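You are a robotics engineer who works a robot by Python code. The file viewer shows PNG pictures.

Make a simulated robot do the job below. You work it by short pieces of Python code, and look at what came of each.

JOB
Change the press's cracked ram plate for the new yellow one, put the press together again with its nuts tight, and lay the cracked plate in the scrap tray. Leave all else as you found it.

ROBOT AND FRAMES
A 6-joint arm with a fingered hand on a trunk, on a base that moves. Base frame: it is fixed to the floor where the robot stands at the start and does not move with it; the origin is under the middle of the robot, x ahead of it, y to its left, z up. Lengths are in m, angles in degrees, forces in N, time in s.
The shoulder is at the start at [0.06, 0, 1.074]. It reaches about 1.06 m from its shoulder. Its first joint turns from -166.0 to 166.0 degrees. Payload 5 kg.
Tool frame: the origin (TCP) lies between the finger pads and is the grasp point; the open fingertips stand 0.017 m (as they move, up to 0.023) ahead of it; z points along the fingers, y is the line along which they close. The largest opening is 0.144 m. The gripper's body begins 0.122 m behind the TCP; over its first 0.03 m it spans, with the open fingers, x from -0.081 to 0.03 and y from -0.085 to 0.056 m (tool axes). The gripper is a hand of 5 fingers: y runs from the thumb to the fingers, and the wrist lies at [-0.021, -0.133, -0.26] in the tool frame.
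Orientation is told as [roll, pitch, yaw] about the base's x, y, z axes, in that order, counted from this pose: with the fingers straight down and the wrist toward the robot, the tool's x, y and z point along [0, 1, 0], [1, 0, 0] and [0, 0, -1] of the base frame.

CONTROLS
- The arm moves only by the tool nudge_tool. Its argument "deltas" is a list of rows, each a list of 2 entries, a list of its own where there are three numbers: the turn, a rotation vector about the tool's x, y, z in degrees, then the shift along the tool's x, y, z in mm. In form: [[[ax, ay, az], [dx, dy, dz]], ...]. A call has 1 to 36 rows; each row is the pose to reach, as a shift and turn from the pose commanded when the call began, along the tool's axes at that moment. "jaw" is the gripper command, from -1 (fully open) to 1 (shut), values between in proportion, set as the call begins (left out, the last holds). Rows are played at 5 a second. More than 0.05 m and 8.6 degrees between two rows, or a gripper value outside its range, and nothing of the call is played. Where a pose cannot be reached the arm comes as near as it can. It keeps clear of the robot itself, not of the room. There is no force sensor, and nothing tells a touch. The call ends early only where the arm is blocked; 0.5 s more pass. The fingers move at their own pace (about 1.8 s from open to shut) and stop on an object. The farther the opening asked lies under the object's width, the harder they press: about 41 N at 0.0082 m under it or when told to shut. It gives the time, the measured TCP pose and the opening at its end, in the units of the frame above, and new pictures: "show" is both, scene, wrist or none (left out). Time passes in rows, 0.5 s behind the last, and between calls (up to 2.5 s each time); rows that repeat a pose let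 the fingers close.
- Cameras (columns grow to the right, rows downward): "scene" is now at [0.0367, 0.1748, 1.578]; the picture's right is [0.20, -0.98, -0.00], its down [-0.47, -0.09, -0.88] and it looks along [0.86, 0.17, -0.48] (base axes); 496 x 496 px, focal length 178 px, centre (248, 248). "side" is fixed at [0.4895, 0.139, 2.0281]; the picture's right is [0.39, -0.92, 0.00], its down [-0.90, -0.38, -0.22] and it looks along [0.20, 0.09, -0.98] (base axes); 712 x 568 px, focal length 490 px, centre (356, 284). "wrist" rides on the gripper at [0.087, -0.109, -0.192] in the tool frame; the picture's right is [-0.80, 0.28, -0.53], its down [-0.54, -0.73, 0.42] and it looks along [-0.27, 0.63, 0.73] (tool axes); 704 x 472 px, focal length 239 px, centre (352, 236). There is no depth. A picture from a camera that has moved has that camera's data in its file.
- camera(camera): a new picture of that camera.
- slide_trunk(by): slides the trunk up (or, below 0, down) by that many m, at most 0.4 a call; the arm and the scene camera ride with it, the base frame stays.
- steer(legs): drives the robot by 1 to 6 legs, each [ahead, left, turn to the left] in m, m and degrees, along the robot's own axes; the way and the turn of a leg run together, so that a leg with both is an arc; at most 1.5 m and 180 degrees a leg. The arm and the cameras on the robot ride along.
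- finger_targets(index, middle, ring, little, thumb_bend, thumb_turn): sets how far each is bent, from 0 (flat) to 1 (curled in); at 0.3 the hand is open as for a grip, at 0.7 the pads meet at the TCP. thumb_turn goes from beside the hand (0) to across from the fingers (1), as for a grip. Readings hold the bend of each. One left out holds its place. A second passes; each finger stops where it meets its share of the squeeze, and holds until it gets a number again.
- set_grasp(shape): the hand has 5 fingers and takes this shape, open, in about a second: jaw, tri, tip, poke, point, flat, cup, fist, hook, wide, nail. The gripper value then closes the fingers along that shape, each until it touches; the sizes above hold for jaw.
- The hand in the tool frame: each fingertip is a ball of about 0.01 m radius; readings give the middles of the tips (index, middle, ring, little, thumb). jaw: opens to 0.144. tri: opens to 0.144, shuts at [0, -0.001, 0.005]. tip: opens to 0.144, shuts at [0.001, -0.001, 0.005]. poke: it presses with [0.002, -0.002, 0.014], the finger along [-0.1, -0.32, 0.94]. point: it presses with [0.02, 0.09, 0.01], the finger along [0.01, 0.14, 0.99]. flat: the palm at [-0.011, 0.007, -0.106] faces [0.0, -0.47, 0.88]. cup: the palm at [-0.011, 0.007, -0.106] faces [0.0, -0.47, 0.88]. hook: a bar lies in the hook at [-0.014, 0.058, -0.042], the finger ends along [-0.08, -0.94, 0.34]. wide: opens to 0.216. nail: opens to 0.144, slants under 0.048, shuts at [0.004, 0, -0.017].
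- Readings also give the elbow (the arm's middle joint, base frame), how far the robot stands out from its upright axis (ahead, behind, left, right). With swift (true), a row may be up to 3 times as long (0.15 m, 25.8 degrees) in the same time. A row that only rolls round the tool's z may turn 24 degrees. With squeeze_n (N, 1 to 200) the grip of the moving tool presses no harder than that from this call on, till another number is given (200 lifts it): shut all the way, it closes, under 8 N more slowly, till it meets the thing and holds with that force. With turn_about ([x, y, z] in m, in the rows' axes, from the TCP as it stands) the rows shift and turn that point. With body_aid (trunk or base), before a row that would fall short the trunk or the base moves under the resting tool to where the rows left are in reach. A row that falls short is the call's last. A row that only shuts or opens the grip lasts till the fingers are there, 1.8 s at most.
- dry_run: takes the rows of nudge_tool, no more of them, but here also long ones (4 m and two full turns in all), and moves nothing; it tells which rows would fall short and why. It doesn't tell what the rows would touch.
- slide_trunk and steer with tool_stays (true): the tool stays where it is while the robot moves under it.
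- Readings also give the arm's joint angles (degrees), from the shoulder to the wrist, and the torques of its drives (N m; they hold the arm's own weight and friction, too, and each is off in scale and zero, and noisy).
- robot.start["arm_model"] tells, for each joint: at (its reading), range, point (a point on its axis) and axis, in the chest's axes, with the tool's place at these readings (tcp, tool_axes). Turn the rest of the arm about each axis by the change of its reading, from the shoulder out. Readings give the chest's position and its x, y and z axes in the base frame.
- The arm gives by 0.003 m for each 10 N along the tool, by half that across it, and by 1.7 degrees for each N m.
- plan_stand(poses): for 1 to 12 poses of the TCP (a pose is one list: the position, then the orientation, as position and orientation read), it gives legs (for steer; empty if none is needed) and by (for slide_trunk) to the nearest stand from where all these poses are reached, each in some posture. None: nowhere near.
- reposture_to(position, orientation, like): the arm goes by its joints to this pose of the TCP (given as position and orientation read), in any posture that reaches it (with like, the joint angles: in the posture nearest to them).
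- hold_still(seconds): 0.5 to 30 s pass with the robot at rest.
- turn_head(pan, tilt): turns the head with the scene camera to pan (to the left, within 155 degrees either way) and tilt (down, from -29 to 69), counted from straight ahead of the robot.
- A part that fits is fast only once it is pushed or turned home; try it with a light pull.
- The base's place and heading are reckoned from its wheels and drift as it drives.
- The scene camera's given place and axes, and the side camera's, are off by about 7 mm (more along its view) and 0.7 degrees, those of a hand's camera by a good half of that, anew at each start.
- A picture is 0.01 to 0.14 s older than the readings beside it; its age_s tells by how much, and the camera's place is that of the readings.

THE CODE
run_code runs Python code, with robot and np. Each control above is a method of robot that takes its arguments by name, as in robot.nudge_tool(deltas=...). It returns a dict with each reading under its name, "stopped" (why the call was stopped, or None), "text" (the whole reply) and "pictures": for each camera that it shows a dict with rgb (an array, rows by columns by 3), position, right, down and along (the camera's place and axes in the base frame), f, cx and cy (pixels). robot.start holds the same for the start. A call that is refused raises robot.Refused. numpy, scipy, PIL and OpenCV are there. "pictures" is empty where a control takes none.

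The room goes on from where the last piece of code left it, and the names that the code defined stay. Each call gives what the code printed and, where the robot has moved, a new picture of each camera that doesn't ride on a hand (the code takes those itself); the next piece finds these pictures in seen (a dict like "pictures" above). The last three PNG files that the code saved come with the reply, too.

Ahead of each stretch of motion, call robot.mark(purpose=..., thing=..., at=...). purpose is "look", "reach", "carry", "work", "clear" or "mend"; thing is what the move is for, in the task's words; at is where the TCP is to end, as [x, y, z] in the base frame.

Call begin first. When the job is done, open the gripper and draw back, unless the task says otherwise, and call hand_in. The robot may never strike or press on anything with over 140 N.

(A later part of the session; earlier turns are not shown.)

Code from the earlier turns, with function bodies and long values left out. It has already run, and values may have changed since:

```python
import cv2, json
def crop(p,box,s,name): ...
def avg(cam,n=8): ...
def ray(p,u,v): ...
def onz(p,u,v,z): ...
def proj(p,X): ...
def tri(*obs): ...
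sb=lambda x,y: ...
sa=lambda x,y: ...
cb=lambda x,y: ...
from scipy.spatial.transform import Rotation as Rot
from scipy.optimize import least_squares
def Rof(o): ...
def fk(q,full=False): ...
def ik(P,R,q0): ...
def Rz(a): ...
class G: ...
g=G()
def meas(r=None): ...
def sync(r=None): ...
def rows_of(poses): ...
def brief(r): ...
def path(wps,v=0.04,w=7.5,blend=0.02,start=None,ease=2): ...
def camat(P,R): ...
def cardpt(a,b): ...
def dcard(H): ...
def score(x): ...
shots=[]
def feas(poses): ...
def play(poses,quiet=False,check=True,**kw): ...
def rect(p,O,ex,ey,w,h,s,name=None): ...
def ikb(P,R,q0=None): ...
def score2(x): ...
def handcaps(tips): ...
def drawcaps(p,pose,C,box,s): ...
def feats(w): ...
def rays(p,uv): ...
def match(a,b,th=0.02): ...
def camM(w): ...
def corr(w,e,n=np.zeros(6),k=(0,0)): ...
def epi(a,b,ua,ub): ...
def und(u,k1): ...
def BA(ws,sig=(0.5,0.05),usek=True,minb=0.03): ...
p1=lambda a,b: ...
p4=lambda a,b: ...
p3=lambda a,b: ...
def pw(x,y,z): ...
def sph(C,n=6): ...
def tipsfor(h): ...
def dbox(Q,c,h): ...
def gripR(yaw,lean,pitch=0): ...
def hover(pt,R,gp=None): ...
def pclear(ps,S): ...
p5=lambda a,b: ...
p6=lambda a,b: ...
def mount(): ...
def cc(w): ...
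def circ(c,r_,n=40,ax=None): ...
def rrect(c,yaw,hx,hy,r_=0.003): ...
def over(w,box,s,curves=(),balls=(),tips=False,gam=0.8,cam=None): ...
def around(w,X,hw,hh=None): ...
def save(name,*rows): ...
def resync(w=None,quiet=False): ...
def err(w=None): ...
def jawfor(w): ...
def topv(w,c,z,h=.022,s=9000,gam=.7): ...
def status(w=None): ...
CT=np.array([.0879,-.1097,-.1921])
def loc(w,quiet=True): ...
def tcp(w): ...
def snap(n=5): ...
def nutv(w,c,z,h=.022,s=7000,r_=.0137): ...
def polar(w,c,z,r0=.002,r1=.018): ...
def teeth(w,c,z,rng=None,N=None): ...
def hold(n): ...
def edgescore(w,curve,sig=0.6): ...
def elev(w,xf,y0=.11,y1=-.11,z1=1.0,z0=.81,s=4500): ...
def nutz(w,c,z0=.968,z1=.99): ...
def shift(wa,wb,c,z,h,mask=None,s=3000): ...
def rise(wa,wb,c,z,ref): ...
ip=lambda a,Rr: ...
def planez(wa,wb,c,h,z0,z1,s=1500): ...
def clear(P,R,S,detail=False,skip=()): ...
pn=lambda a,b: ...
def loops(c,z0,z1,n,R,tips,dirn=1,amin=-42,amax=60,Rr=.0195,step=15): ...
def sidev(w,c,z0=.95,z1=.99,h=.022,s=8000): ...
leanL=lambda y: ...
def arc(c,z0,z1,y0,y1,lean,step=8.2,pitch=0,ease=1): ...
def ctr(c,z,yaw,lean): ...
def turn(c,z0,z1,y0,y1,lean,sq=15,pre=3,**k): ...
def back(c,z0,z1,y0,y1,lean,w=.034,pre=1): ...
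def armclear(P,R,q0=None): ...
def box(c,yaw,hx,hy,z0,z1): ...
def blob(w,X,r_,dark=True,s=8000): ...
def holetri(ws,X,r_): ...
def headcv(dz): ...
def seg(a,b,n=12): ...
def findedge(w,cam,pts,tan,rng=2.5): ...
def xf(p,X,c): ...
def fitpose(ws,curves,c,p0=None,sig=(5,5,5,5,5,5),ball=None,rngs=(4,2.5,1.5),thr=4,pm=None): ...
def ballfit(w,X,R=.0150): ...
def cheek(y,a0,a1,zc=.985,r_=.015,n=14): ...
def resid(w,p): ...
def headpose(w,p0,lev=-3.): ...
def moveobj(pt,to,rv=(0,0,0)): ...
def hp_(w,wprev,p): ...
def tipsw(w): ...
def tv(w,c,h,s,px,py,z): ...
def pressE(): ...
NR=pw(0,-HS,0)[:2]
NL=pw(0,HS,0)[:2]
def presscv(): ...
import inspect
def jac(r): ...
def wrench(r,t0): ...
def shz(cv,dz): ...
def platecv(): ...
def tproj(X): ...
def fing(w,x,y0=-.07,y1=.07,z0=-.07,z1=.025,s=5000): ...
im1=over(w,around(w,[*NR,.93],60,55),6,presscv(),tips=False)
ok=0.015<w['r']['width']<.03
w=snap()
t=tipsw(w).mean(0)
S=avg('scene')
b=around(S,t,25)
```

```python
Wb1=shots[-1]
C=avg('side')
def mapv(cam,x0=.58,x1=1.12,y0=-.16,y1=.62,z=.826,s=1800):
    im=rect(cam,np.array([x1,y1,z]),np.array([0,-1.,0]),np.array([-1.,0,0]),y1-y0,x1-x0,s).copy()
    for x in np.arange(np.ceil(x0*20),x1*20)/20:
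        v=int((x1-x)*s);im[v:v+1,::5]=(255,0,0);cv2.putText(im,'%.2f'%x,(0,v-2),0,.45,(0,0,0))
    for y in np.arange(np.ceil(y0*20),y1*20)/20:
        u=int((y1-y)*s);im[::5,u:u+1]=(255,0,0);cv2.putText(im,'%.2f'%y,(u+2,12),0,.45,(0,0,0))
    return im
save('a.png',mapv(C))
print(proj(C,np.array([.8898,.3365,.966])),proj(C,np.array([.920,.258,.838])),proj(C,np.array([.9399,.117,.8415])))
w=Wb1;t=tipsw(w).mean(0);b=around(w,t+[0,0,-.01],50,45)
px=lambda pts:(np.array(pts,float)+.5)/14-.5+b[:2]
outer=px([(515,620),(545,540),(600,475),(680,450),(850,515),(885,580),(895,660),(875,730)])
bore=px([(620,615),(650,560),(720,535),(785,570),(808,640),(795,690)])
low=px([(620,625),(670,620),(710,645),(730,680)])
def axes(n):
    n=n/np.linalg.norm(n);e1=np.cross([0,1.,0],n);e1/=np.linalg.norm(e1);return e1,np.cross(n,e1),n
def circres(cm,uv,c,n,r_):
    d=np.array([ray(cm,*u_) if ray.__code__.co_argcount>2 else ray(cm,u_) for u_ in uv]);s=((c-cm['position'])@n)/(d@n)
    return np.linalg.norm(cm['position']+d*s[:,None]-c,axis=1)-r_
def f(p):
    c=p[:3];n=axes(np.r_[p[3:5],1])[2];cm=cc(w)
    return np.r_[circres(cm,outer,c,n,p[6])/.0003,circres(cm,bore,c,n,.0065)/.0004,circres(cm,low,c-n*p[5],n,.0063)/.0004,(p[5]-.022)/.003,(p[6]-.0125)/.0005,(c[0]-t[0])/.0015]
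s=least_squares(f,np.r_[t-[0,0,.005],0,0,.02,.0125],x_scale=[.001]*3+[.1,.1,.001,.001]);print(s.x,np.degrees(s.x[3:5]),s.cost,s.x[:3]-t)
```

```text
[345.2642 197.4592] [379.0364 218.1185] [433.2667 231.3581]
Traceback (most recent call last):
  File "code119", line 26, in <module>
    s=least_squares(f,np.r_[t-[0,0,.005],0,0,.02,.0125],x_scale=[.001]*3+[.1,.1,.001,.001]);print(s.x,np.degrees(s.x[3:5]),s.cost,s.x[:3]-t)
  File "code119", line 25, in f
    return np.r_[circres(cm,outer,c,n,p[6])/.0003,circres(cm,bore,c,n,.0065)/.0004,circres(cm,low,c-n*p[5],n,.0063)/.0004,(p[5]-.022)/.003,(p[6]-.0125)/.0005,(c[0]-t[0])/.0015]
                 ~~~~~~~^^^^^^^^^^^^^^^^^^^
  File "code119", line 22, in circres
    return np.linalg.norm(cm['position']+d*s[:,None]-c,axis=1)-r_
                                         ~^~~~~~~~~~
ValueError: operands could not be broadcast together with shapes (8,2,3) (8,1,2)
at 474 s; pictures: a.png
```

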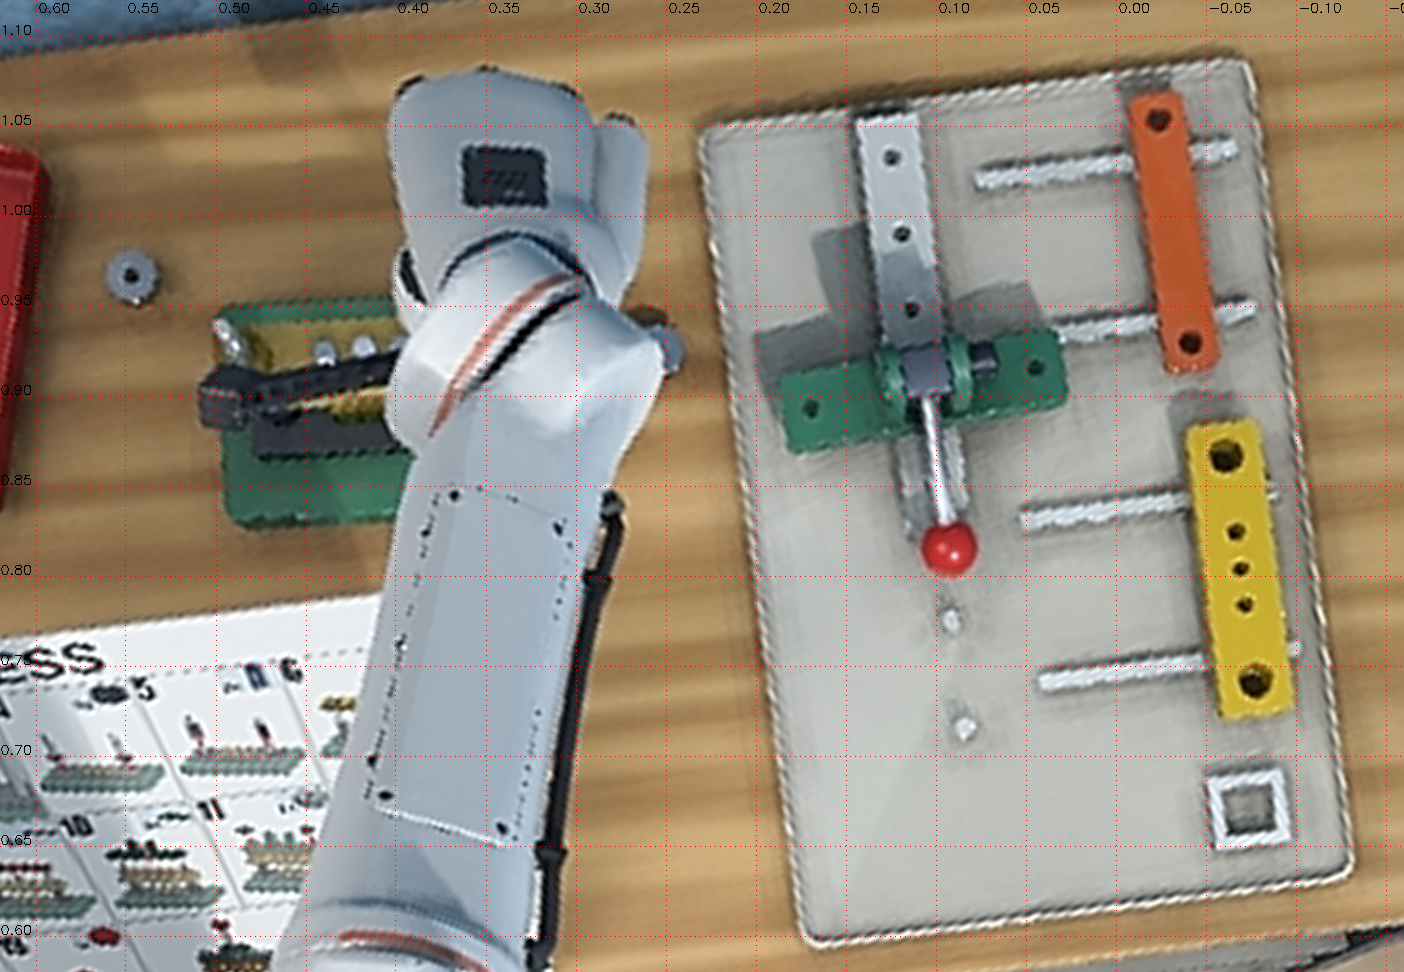

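```python
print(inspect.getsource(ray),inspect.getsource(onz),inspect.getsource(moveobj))
def rdirs(cm,uv):
    uv=np.atleast_2d(uv);return ((uv[:,0:1]-cm['cx'])*np.array(cm['right'])+(uv[:,1:2]-cm['cy'])*np.array(cm['down']))/cm['f']+np.array(cm['along'])
print(proj(cc(w),cc(w)['position']+rdirs(cc(w),[100,50])[0]))
def circres(cm,uv,c,n,r_):
    d=np.array([ray(cm,*u_)[1] if ray.__code__.co_argcount>2 else ray(cm,u_)[1] for u_ in uv]);s=((c-cm['position'])@n)/(d@n)
    return np.linalg.norm(cm['position']+d*s[:,None]-c,axis=1)-r_
s=least_squares(f,np.r_[t-[0,0,.005],0,0,.02,.0125],x_scale=[.001]*3+[.1,.1,.001,.001]);print(s.x,np.degrees(s.x[3:5]),s.cost,s.x[:3]-t)
e1,e2,n=axes(np.r_[s.x[3:5],1]);ax=np.array([e1,e2]).T;c=s.x[:3]
save('a.png',over(w,b,12,[circ(c,s.x[6],ax=ax),circ(c,.0065,ax=ax),circ(c-n*s.x[5],.0063,ax=ax),circ(c-n*.008,s.x[6],ax=ax),circ(c-n*s.x[5],.0085,ax=ax)],tips=True))
```

```text
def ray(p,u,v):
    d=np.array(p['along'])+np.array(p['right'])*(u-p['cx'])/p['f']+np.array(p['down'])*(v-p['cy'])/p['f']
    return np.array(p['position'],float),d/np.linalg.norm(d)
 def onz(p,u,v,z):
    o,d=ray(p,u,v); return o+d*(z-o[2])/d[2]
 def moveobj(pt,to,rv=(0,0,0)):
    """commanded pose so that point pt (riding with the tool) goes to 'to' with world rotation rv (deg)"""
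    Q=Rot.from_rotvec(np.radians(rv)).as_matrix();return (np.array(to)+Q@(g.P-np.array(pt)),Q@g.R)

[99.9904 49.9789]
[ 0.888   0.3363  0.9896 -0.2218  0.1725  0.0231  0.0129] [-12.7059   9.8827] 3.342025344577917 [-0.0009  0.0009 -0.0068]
at 474 s; pictures: a.png
```

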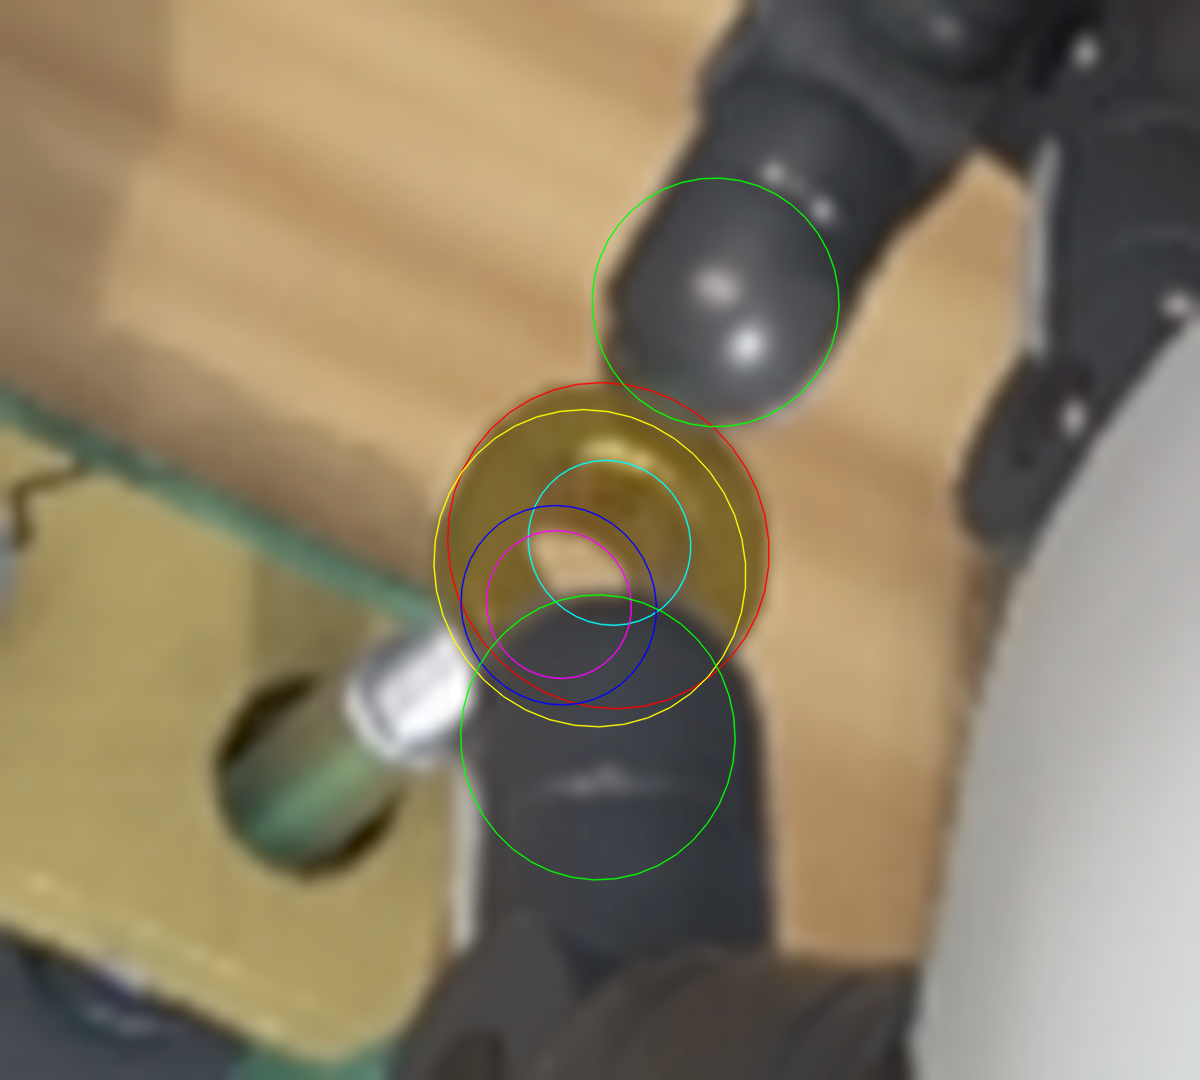

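```python
BR_=np.array([.818,.234]);BL_=np.array([.800,.272])
robot.mark(purpose='carry',thing='right bush',at=[.818,.234,.832])
top=s.x[:3].copy()
Q=Rot.from_euler('z',22,degrees=True)*Rot.from_rotvec(np.radians([7,5,0]))
rv=np.degrees(Q.as_rotvec())
wps=[moveobj(top,top+[0,-.003,.012]),moveobj(top,[.85,.255,.985],rv*.6),moveobj(top,[*BR_,.93],rv),moveobj(top,[*BR_,.862],rv)]
ps=path(wps,v=.025,w=6,blend=.012,ease=3)
def camclear(P,R): return round(float(dcard(np.array([P+R@CT]))[0]),3)
print([(armclear(*p)[0],camclear(*p)) for p in ps[::2]])
play(ps)
w=snap();status(w);print(w['r']['fingertips'],w['r']['bend'],w['r']['width'])
t=tipsw(w).mean(0)
save('a.png',[over(w,around(w,t+[0,0,-.01],70,55),9,[circ([*BR_,.823],.0085)],tips=False)])
S=avg('scene');b=around(S,t,25);crop(S,b,20,'s.png')
```

```text
[(0.117, 0.121), (0.135, 0.119), (0.169, 0.116), (0.186, 0.117), (0.186, 0.117), (0.172, 0.109), (0.167, 0.108)]
t 477.1 pos [0.8191 0.2351 0.8514] ori [16.6, 4.8, 25.1] w 0.0174 err mm [-0.6 -0.8 -2.7] deg [0.3 0.3 0.1] stop None
err [-0.9   0.29 -3.53] [ 0.14  0.35 -0.07] tips [0.0041, 0.0184, -0.0162] [0.0026, -0.0208, -0.0186] mid [0.8198 0.2348 0.8682] dz -5.2 gap 39.3 ang 24.9 tq [0.34, -35.86, -0.77, -19.31, 1.69, 0.69, 0.04]
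[[0.0041, 0.0184, -0.0162], [-0.0119, -0.0042, -0.0794], [-0.0355, -0.0076, -0.0904], [-0.0514, -0.0091, -0.097], [0.0026, -0.0208, -0.0186]] [0.73, 0.99, 1.0, 1.0, 0.5, 1.0] 0.0174
at 477 s; pictures: scene, side, a.png, s.png
```

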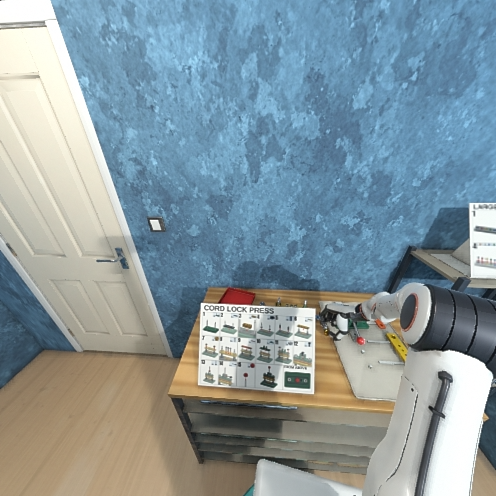

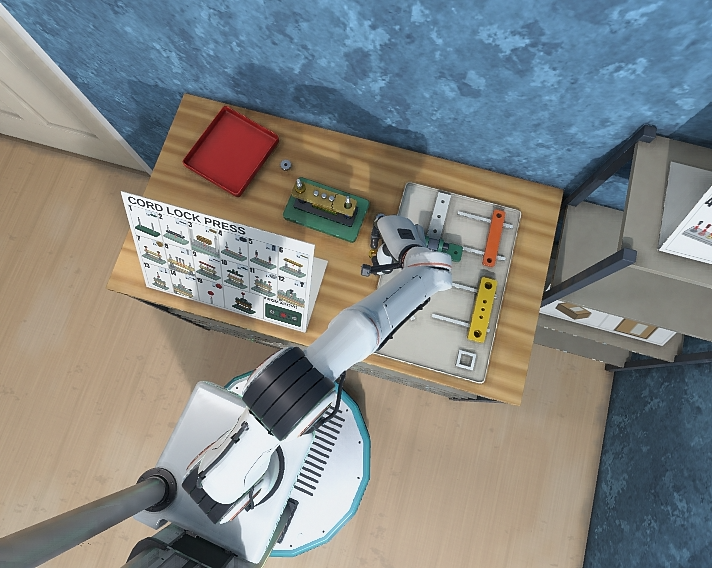

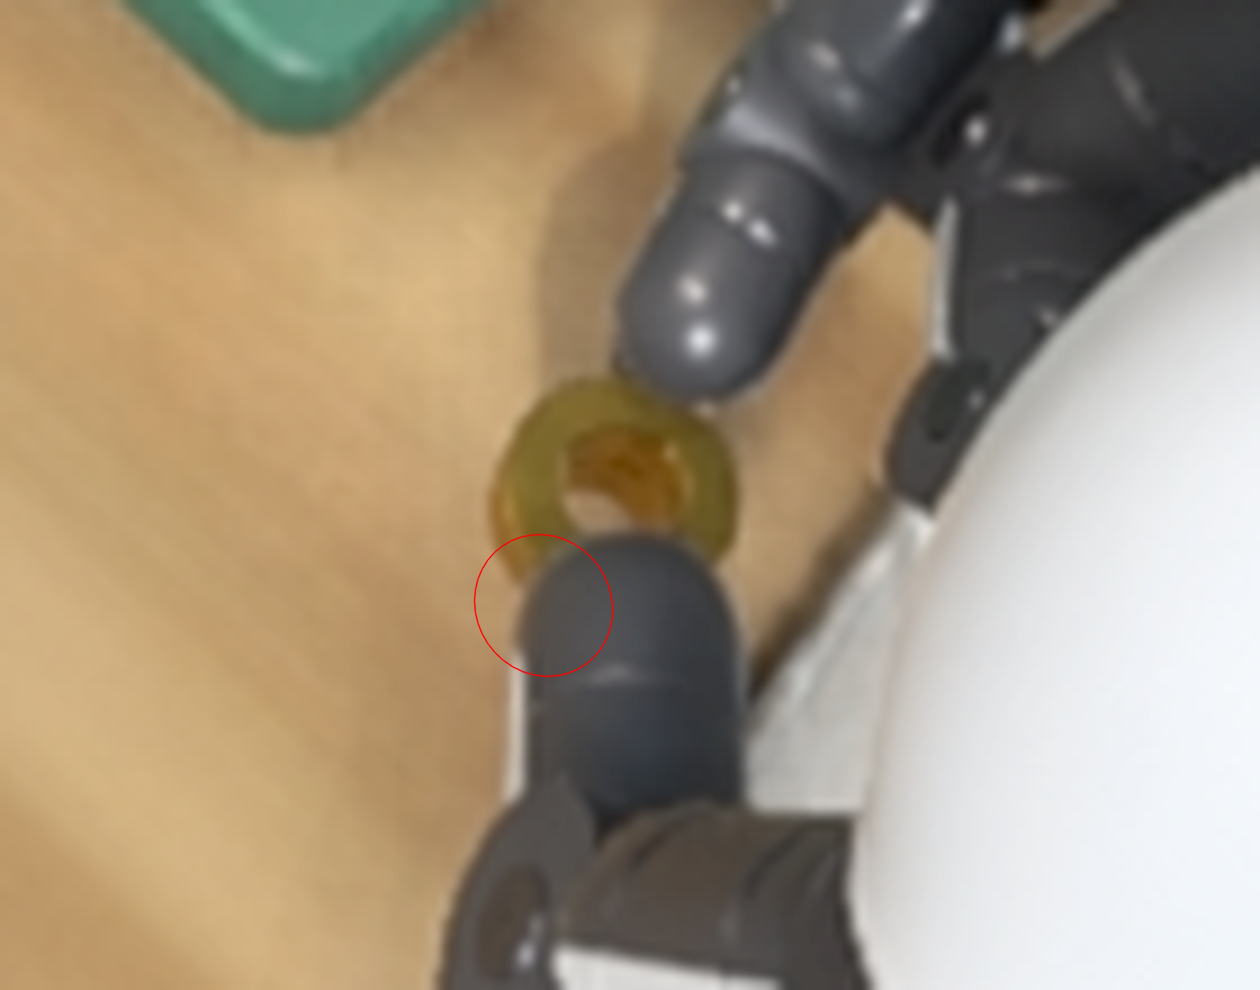

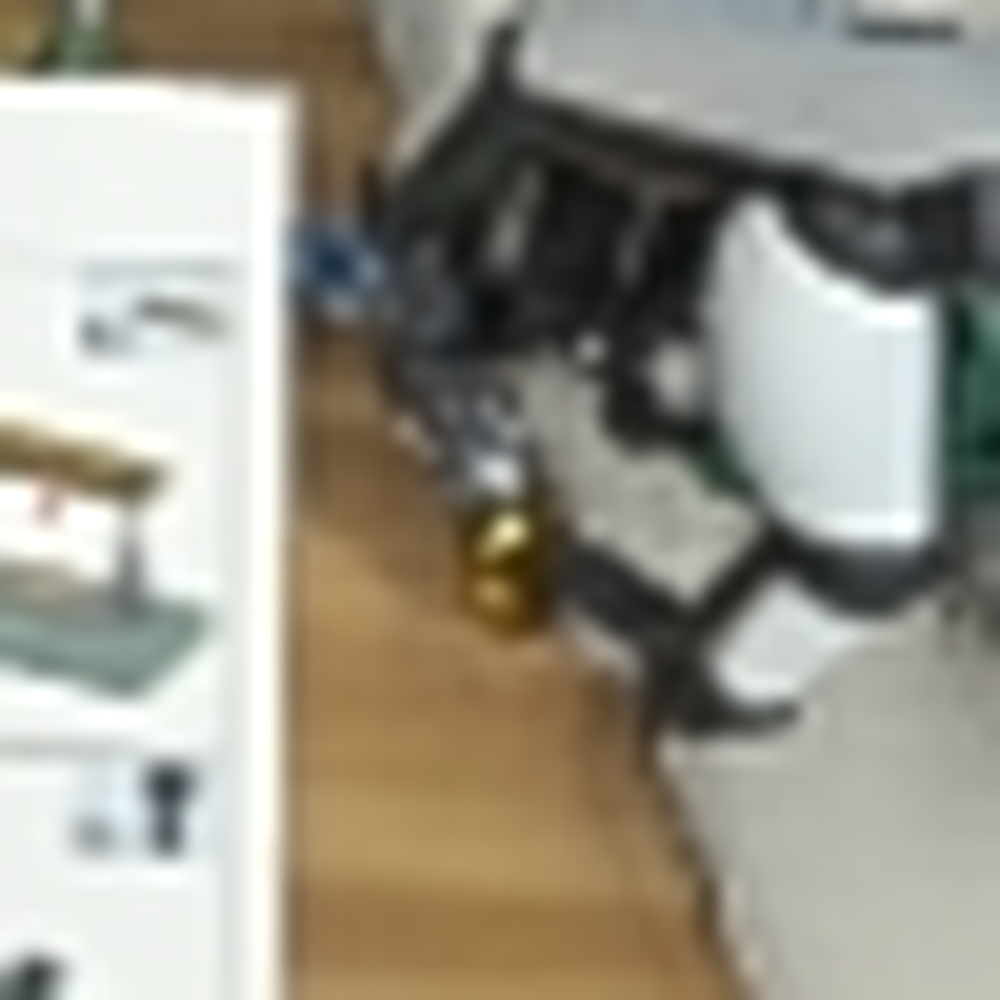

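```python
Wb2=shots[-1]
def same(w0,w1,X,hw=45,s=7):
    b=around(w0,X,hw);return [over(w0,b,s),over(w1,b,s)]
play(path([(g.P+[0,0,-.0165],g.R)],v=.005,ease=2))
w=snap();status(w)
save('a.png',same(Wb2,w,tipsw(Wb2).mean(0)+[0,0,-.01]))
S=avg('scene');b=around(S,tipsw(w).mean(0),20);crop(S,b,20,'s.png')
```

```text
t 478.6 pos [0.8187 0.2334 0.8349] ori [16.4, 4.9, 24.9] w 0.0169 err mm [-1.  -2.5 -2.7] deg [ 0.   0.3 -0.1] stop None
err [-1.28 -0.73 -3.31] [ 0.07  0.36 -0.02] tips [0.0041, 0.0184, -0.0162] [0.0026, -0.0211, -0.0174] mid [0.8192 0.2338 0.8514] dz -4.1 gap 39.5 ang 24.4 tq [1.03, -36.29, -0.24, -19.76, 1.61, 0.89, -0.12]
at 479 s; pictures: scene, side, a.png, s.png
```

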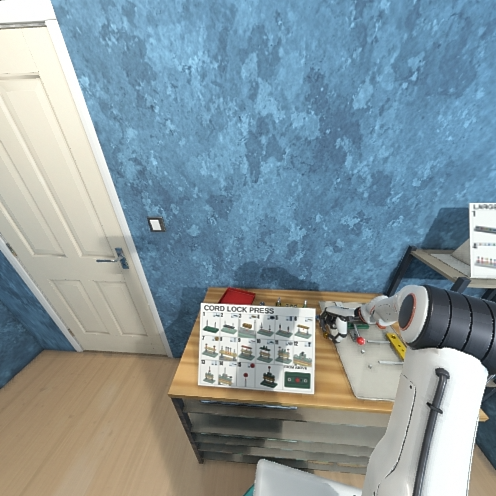

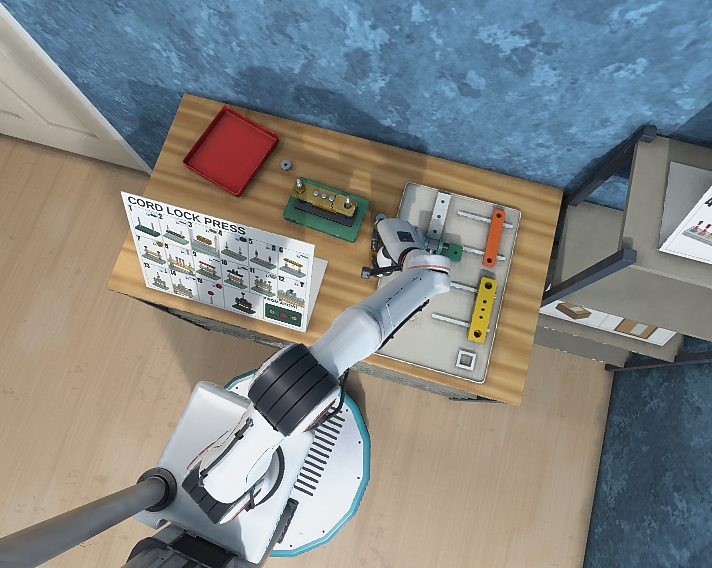

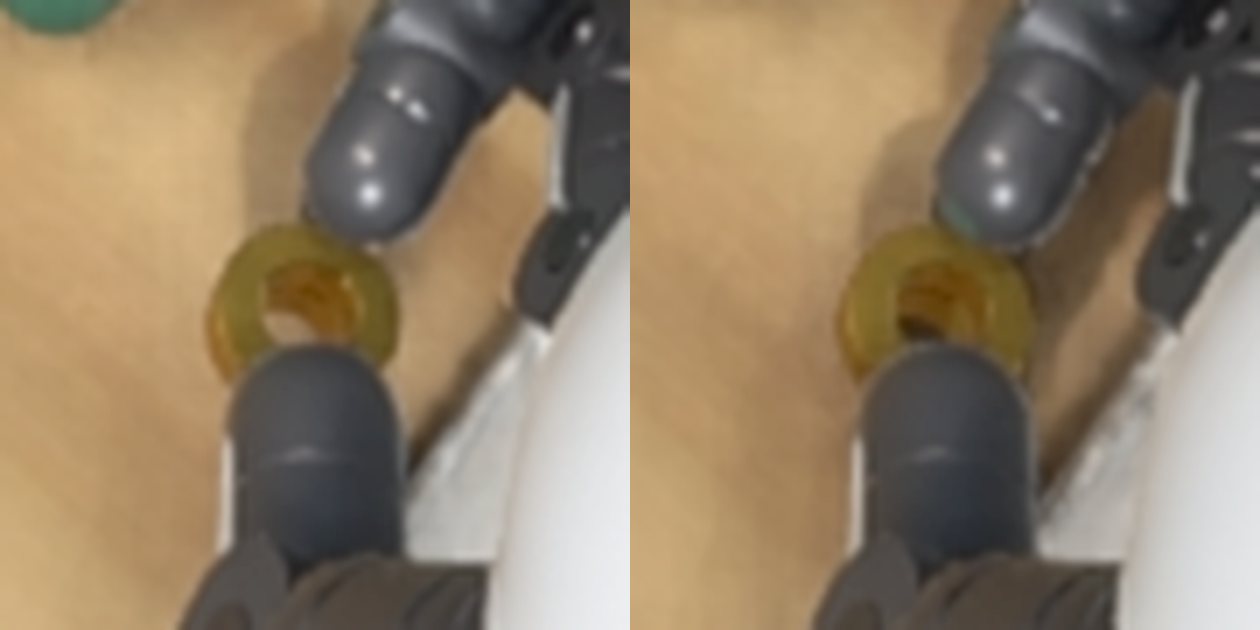

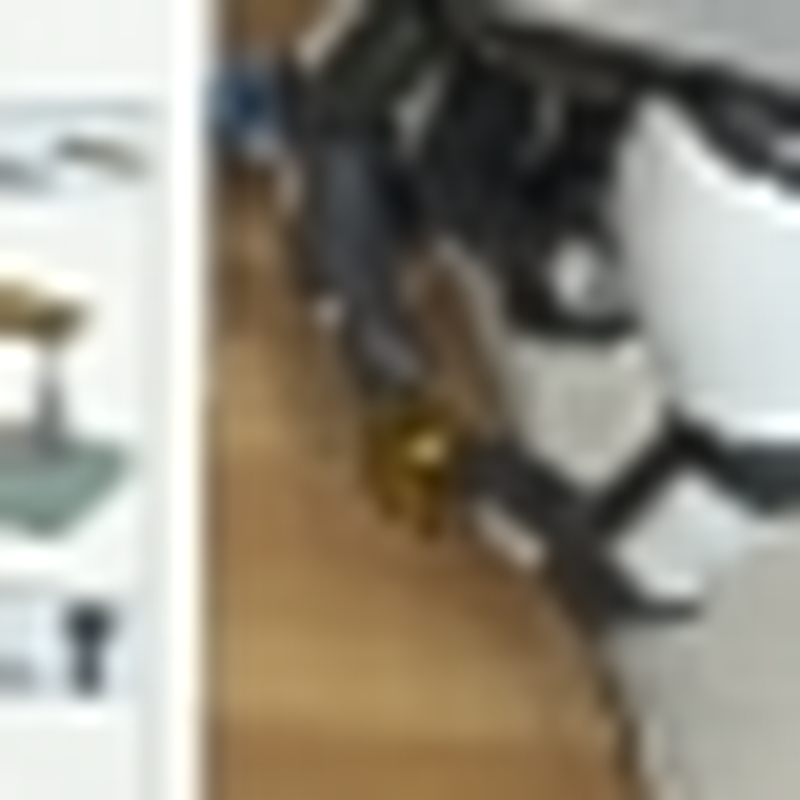

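```python
play([(g.P+[0,0,-.0015],g.R)],quiet=True)
robot.mark(purpose='clear',thing='right bush',at=[.818,.234,.87])
P0=g.P.copy()
play([(P0,g.R)]*3+path([(P0+[0,0,.03],g.R)],v=.012,ease=1),jaw=jawfor(.031),squeeze_n=8)
w=snap();status(w)
save('a.png',[over(w,around(w,[*BR_,.84],50,45),12,[circ([*BR_,.823],.0085),circ([*BR_,.845],.013)],tips=False)])
Wb3=w
```

```text
t 482.1 pos [0.8167 0.2339 0.8637] ori [16.4, 4.8, 24.9] w 0.0318 err mm [-3.  -2.  -2.4] deg [ 0.1  0.2 -0.1] stop None
err [-2.14  0.01 -2.66] [ 0.06  0.27 -0.2 ] tips [0.0029, 0.0254, -0.016] [0.003, -0.0279, -0.0181] mid [0.8186 0.2342 0.8806] dz -6.6 gap 53.3 ang 22.2 tq [0.74, -35.02, -0.77, -19.58, 1.67, 0.78, -0.13]
at 482 s; pictures: scene, side, a.png
```

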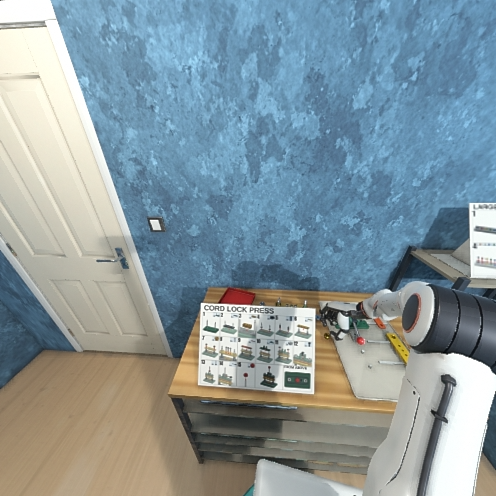

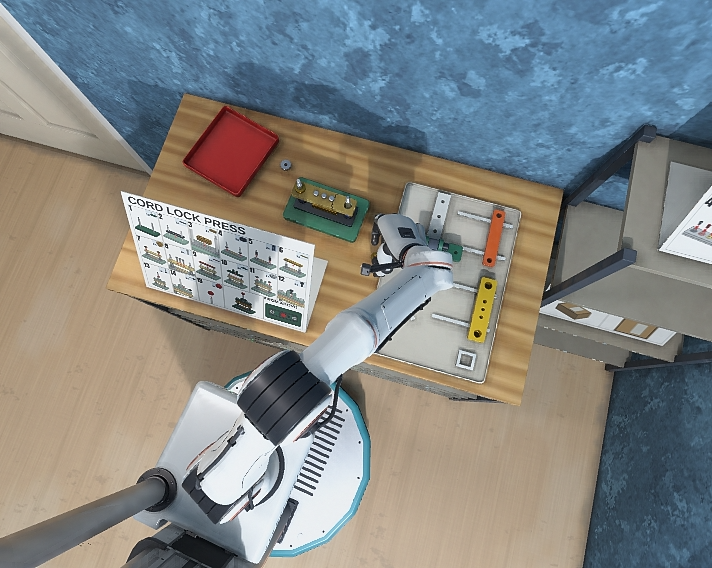

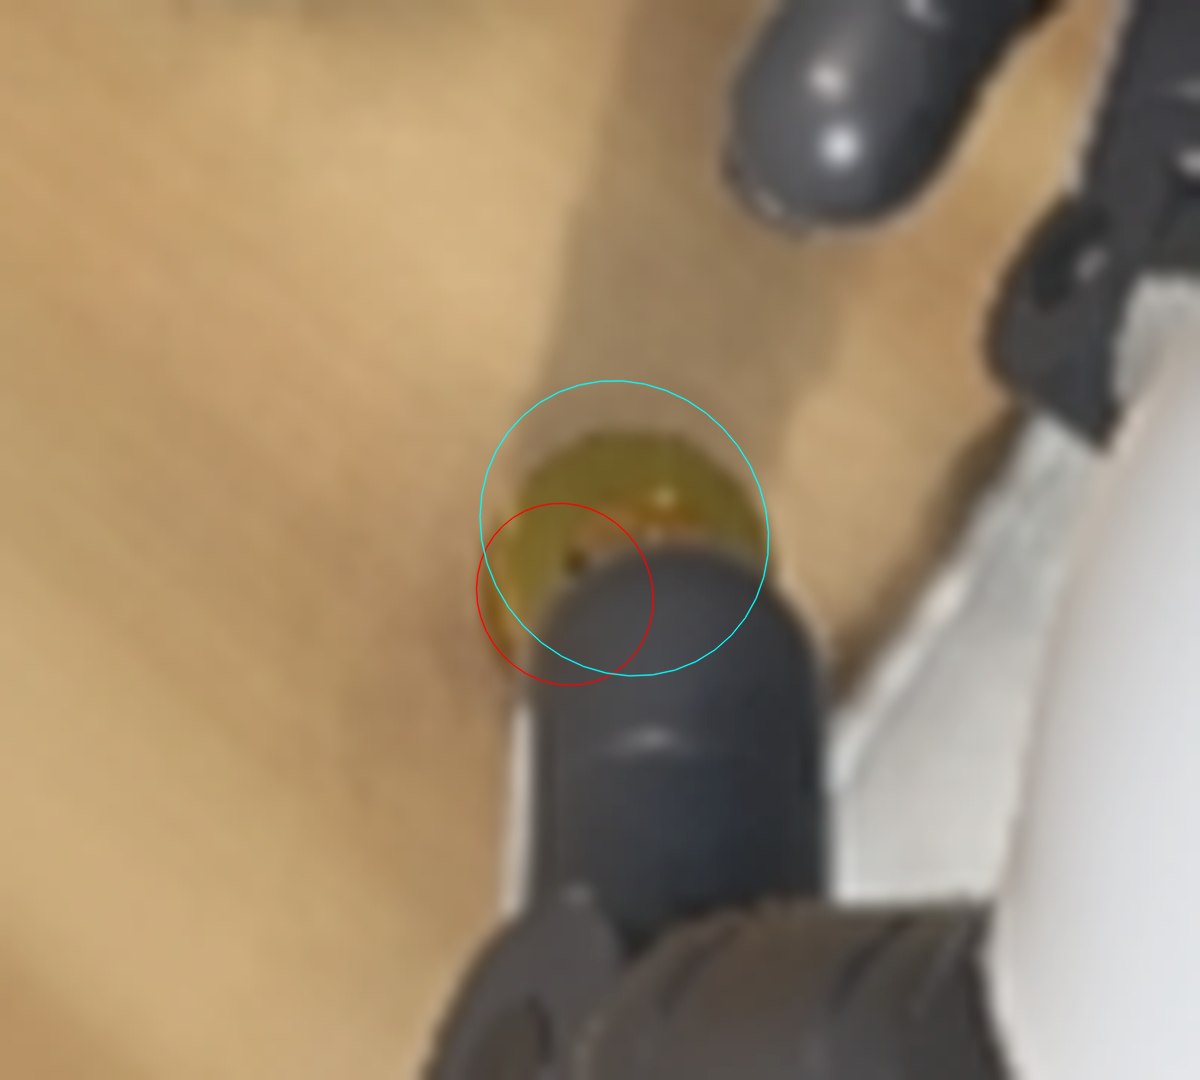

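```python
robot.mark(purpose='reach',thing='left bush',at=[NL[0],NL[1],0.907])
GPN=np.array([.003,-.0015,-.0172])
Rb2=gripR(0,7,0)
bias=np.array([.0008,.0006,.0026])
def hv(pt,R,gp=None): 
    P_,R_=hover(pt,R,GPN if gp is None else gp);return (P_+bias,R_)
wps=[hv([.83,.245,.975],gripR(14,11,0)),hv([.875,.33,1.005],gripR(4,8,0)),hv([NL[0],NL[1]-.003,1.003],Rb2),hv([NL[0],NL[1],.975],Rb2),hv([NL[0],NL[1],.934],Rb2)]
ps=path(wps[:4],v=.035,w=7,blend=.015,ease=2)[:-1];ps+=path(wps[4:],v=.012,ease=1,start=ps[-1])
print([(armclear(*p)[0],camclear(*p)) for p in ps[::2]+ps[-1:]])
print(np.array([p[0]+p[1]@GPN for p in ps]).round(3))
play(ps)
w=snap();status(w);print(NL)
save('a.png',[over(w,around(w,[*NL,.93],80,65),8,presscv(),tips=True)])
```

```text
[(0.17, 0.105), (0.173, 0.1), (0.144, 0.094), (0.116, 0.115), (0.106, 0.121), (0.091, 0.112), (0.076, 0.101), (0.056, 0.087), (0.042, 0.08), (0.042, 0.08)]
[[0.822 0.236 0.895]
 [0.824 0.238 0.918]
 [0.828 0.243 0.953]
 [0.835 0.254 0.98 ]
 [0.851 0.284 0.991]
 [0.867 0.313 1.002]
 [0.877 0.346 1.007]
 [0.879 0.381 1.007]
 [0.881 0.416 1.006]
 [0.883 0.45  1.005]
 [0.884 0.46  0.989]
 [0.884 0.46  0.984]
 [0.884 0.46  0.973]
 [0.884 0.46  0.963]
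 [0.884 0.461 0.952]
 [0.884 0.461 0.942]
 [0.884 0.461 0.937]]
t 485.8 pos [0.8839 0.4595 0.9172] ori [7.2, 0.0, 3.3] w 0.0318 err mm [-1.4 -0.6 -2. ] deg [0.2 0.  0.1] stop None
err [-0.58  0.7  -2.28] [0.26 0.14 0.11] tips [0.0029, 0.0254, -0.016] [0.003, -0.0279, -0.0181] mid [0.8834 0.4615 0.9342] dz -2.2 gap 53.3 ang 0.3 tq [0.81, -33.93, -0.58, -23.55, 0.3, -2.1, -0.04]
[0.8829 0.4603]
at 486 s; pictures: scene, side, a.png
```

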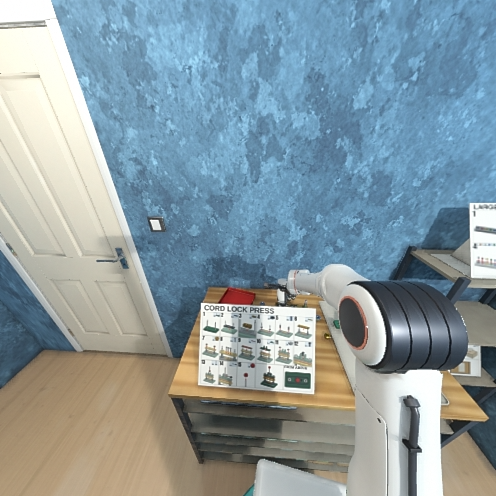

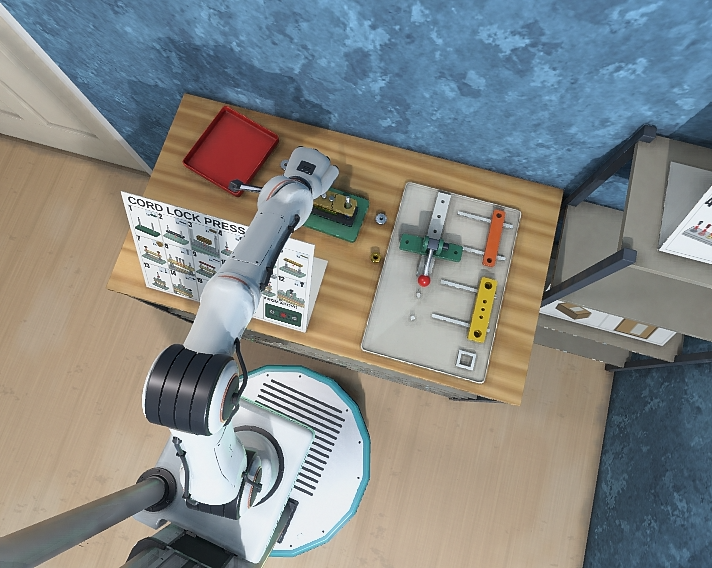

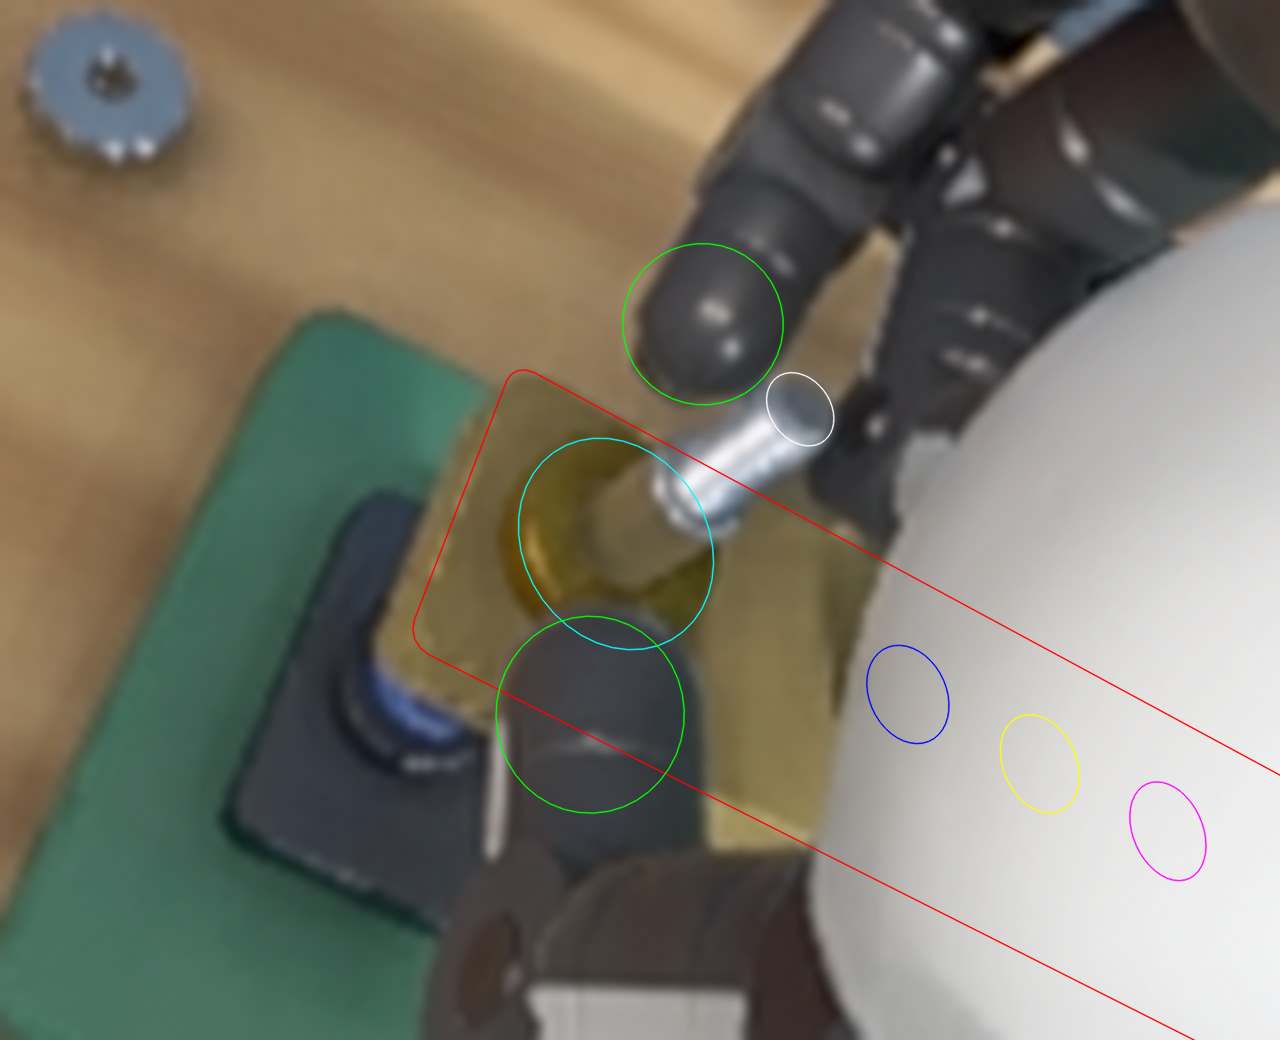

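```python
play(path([(g.P+[-.0006,-.0009,-.0095],g.R)],v=.005,ease=1),quiet=True)
play([(g.P,g.R)]*5,jaw=jawfor(.012),squeeze_n=8)
w=snap();status(w);print(w['r']['fingertips'],w['r']['bend'],w['r']['width'])
im1=over(w,around(w,[*NL,.93],60,55),6,presscv(),tips=False)
ok=0.015<w['r']['width']<.024
if ok:
    robot.mark(purpose='carry',thing='left bush',at=[*BL_,0.835])
    play(path([(g.P+[0,0,.036],g.R)],v=.008,ease=2))
    w=snap();status(w);print(w['r']['fingertips'],w['r']['bend'],w['r']['width'])
save('a.png',[im1,over(w,around(w,[*NL,.94],60,55),6,presscv()[:1],tips=False)])
```

```text
t 488.2 pos [0.8838 0.459  0.9084] ori [7.2, 0.0, 3.3] w 0.0214 err mm [-0.9 -0.2 -1.3] deg [0.2 0.  0.1] stop None
err [-0.35  0.55 -2.23] [0.22 0.08 0.1 ] tips [0.0041, 0.02, -0.0175] [0.0028, -0.0209, -0.0185] mid [0.8838 0.4609 0.9257] dz -0.9 gap 40.9 ang 2.1 tq [0.31, -32.66, -0.74, -21.9, 0.08, -1.92, -0.08]
[[0.0041, 0.02, -0.0175], [-0.0118, -0.0043, -0.0798], [-0.0352, -0.0072, -0.0897], [-0.0523, -0.0092, -0.0971], [0.0028, -0.0209, -0.0185]] [0.73, 0.99, 1.0, 1.0, 0.5, 1.0] 0.0214
t 490.1 pos [0.8834 0.4583 0.9441] ori [7.2, 0.1, 3.3] w 0.0154 err mm [-1.3 -0.9 -1.6] deg [0.2 0.1 0.1] stop None
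err [-1.09  0.13 -3.04] [0.25 0.09 0.11] tips [0.0042, 0.017, -0.0168] [0.0028, -0.018, -0.018] mid [0.883  0.4606 0.9603] dz -1.1 gap 35.0 ang 2.6 tq [1.17, -32.32, -0.24, -24.51, 0.18, -2.05, 0.02]
[[0.0042, 0.017, -0.0168], [-0.0119, -0.0037, -0.0792], [-0.0348, -0.0066, -0.0893], [-0.0523, -0.0092, -0.0971], [0.0028, -0.018, -0.018]] [0.73, 0.98, 1.0, 1.0, 0.52, 1.0] 0.0154
at 490 s; pictures: scene, side, a.png
```

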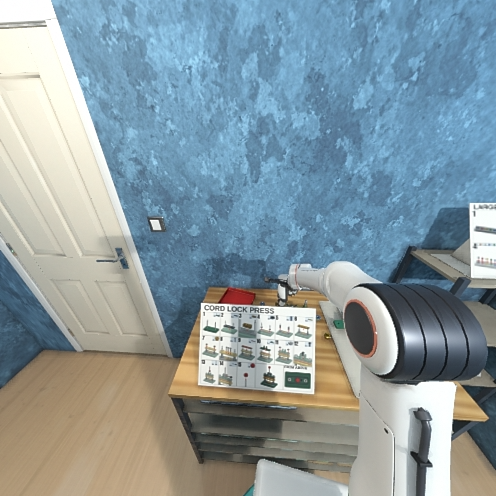

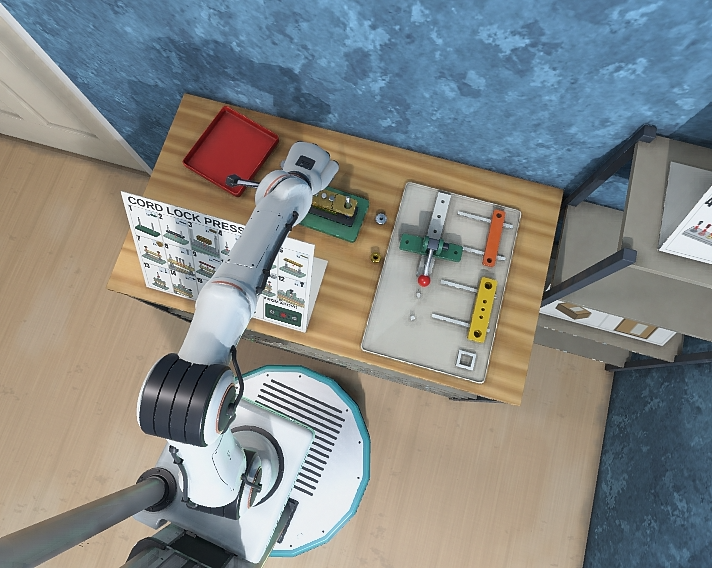

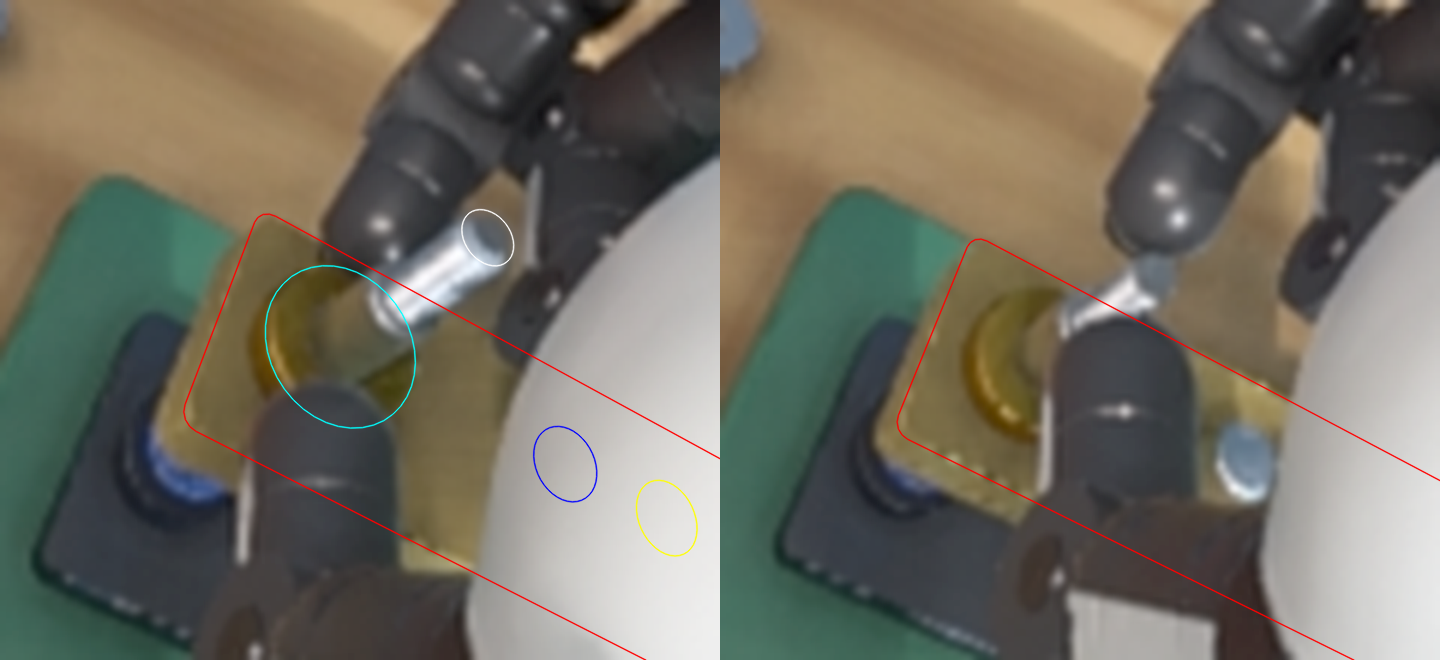

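```python
robot.mark(purpose='mend',thing='left bush',at=[NL[0],NL[1],0.907])
tg=(np.array([g.P[0]-.0003,g.P[1]-.0003,.9072]),g.R)
play([(g.P,g.R)]*2+path([tg],v=.010,ease=2),jaw=jawfor(.030),squeeze_n=9)
w=snap();status(w)
play([(g.P,g.R)]*9,jaw=jawfor(.010),squeeze_n=9)
w=snap();status(w);print(w['r']['fingertips'],w['r']['bend'],w['r']['width'])
im1=over(w,around(w,[*NL,.93],60,55),6,presscv(),tips=False)
ok=0.014<w['r']['width']<.024
if ok:
    robot.mark(purpose='carry',thing='left bush',at=[*BL_,0.835])
    play(path([(g.P+[0,0,.012],g.R)],v=.005,ease=1))
    w=snap();status(w);print(w['r']['fingertips'],w['r']['bend'],w['r']['width'])
save('a.png',[im1,over(w,around(w,[*NL,.93],60,55),6,presscv()[:2],tips=False)])
```

```text
t 493.0 pos [0.8826 0.458  0.9078] ori [7.2, -0.3, 3.4] w 0.0276 err mm [-1.8 -0.9  0.6] deg [ 0.2 -0.3  0.2] stop None
err [-1.01 -0.04 -0.6 ] [ 0.29 -0.12  0.14] tips [0.0036, 0.0247, -0.0174] [0.003, -0.0271, -0.0176] mid [0.8821 0.4599 0.9244] dz 0.0 gap 51.8 ang 0.8 tq [0.38, -31.0, -0.08, -19.95, 0.03, -1.69, -0.05]
t 495.4 pos [0.8834 0.4584 0.9084] ori [7.3, 0.0, 3.4] w 0.0203 err mm [-1.  -0.5  1.2] deg [0.3 0.  0.2] stop None
err [-0.22  0.06  0.45] [ 0.29 -0.18  0.14] tips [0.0036, 0.0192, -0.0174] [0.0031, -0.0205, -0.0186] mid [0.8834 0.46   0.9259] dz -1.0 gap 39.7 ang 1.1 tq [1.01, -28.02, -0.6, -17.36, -0.08, -1.43, -0.17]
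[[0.0036, 0.0192, -0.0174], [-0.0123, -0.0037, -0.0834], [-0.0354, -0.0055, -0.0927], [-0.0542, -0.008, -0.099], [0.0031, -0.0205, -0.0186]] [0.73, 1.0, 1.0, 1.0, 0.49, 1.0] 0.0203
t 497.8 pos [0.8832 0.4569 0.9157] ori [7.2, 0.2, 3.2] w 0.0125 err mm [-1.2 -2.  -3.5] deg [0.2 0.2 0. ] stop None
err [-1.16  0.08 -3.25] [0.26 0.16 0.07] tips [0.0041, 0.0161, -0.0173] [0.0038, -0.013, -0.0199] mid [0.8847 0.4607 0.9349] dz -2.6 gap 29.2 ang 1.3 tq [-0.61, -33.94, -0.1, -23.17, 0.37, -1.63, -0.14]
[[0.0041, 0.0161, -0.0173], [-0.0118, -0.0037, -0.0846], [-0.0363, -0.0065, -0.0929], [-0.0527, -0.0074, -0.1007], [0.0038, -0.013, -0.0199]] [0.74, 1.0, 1.0, 1.0, 0.53, 1.0] 0.0125
at 498 s; pictures: scene, side, a.png
```

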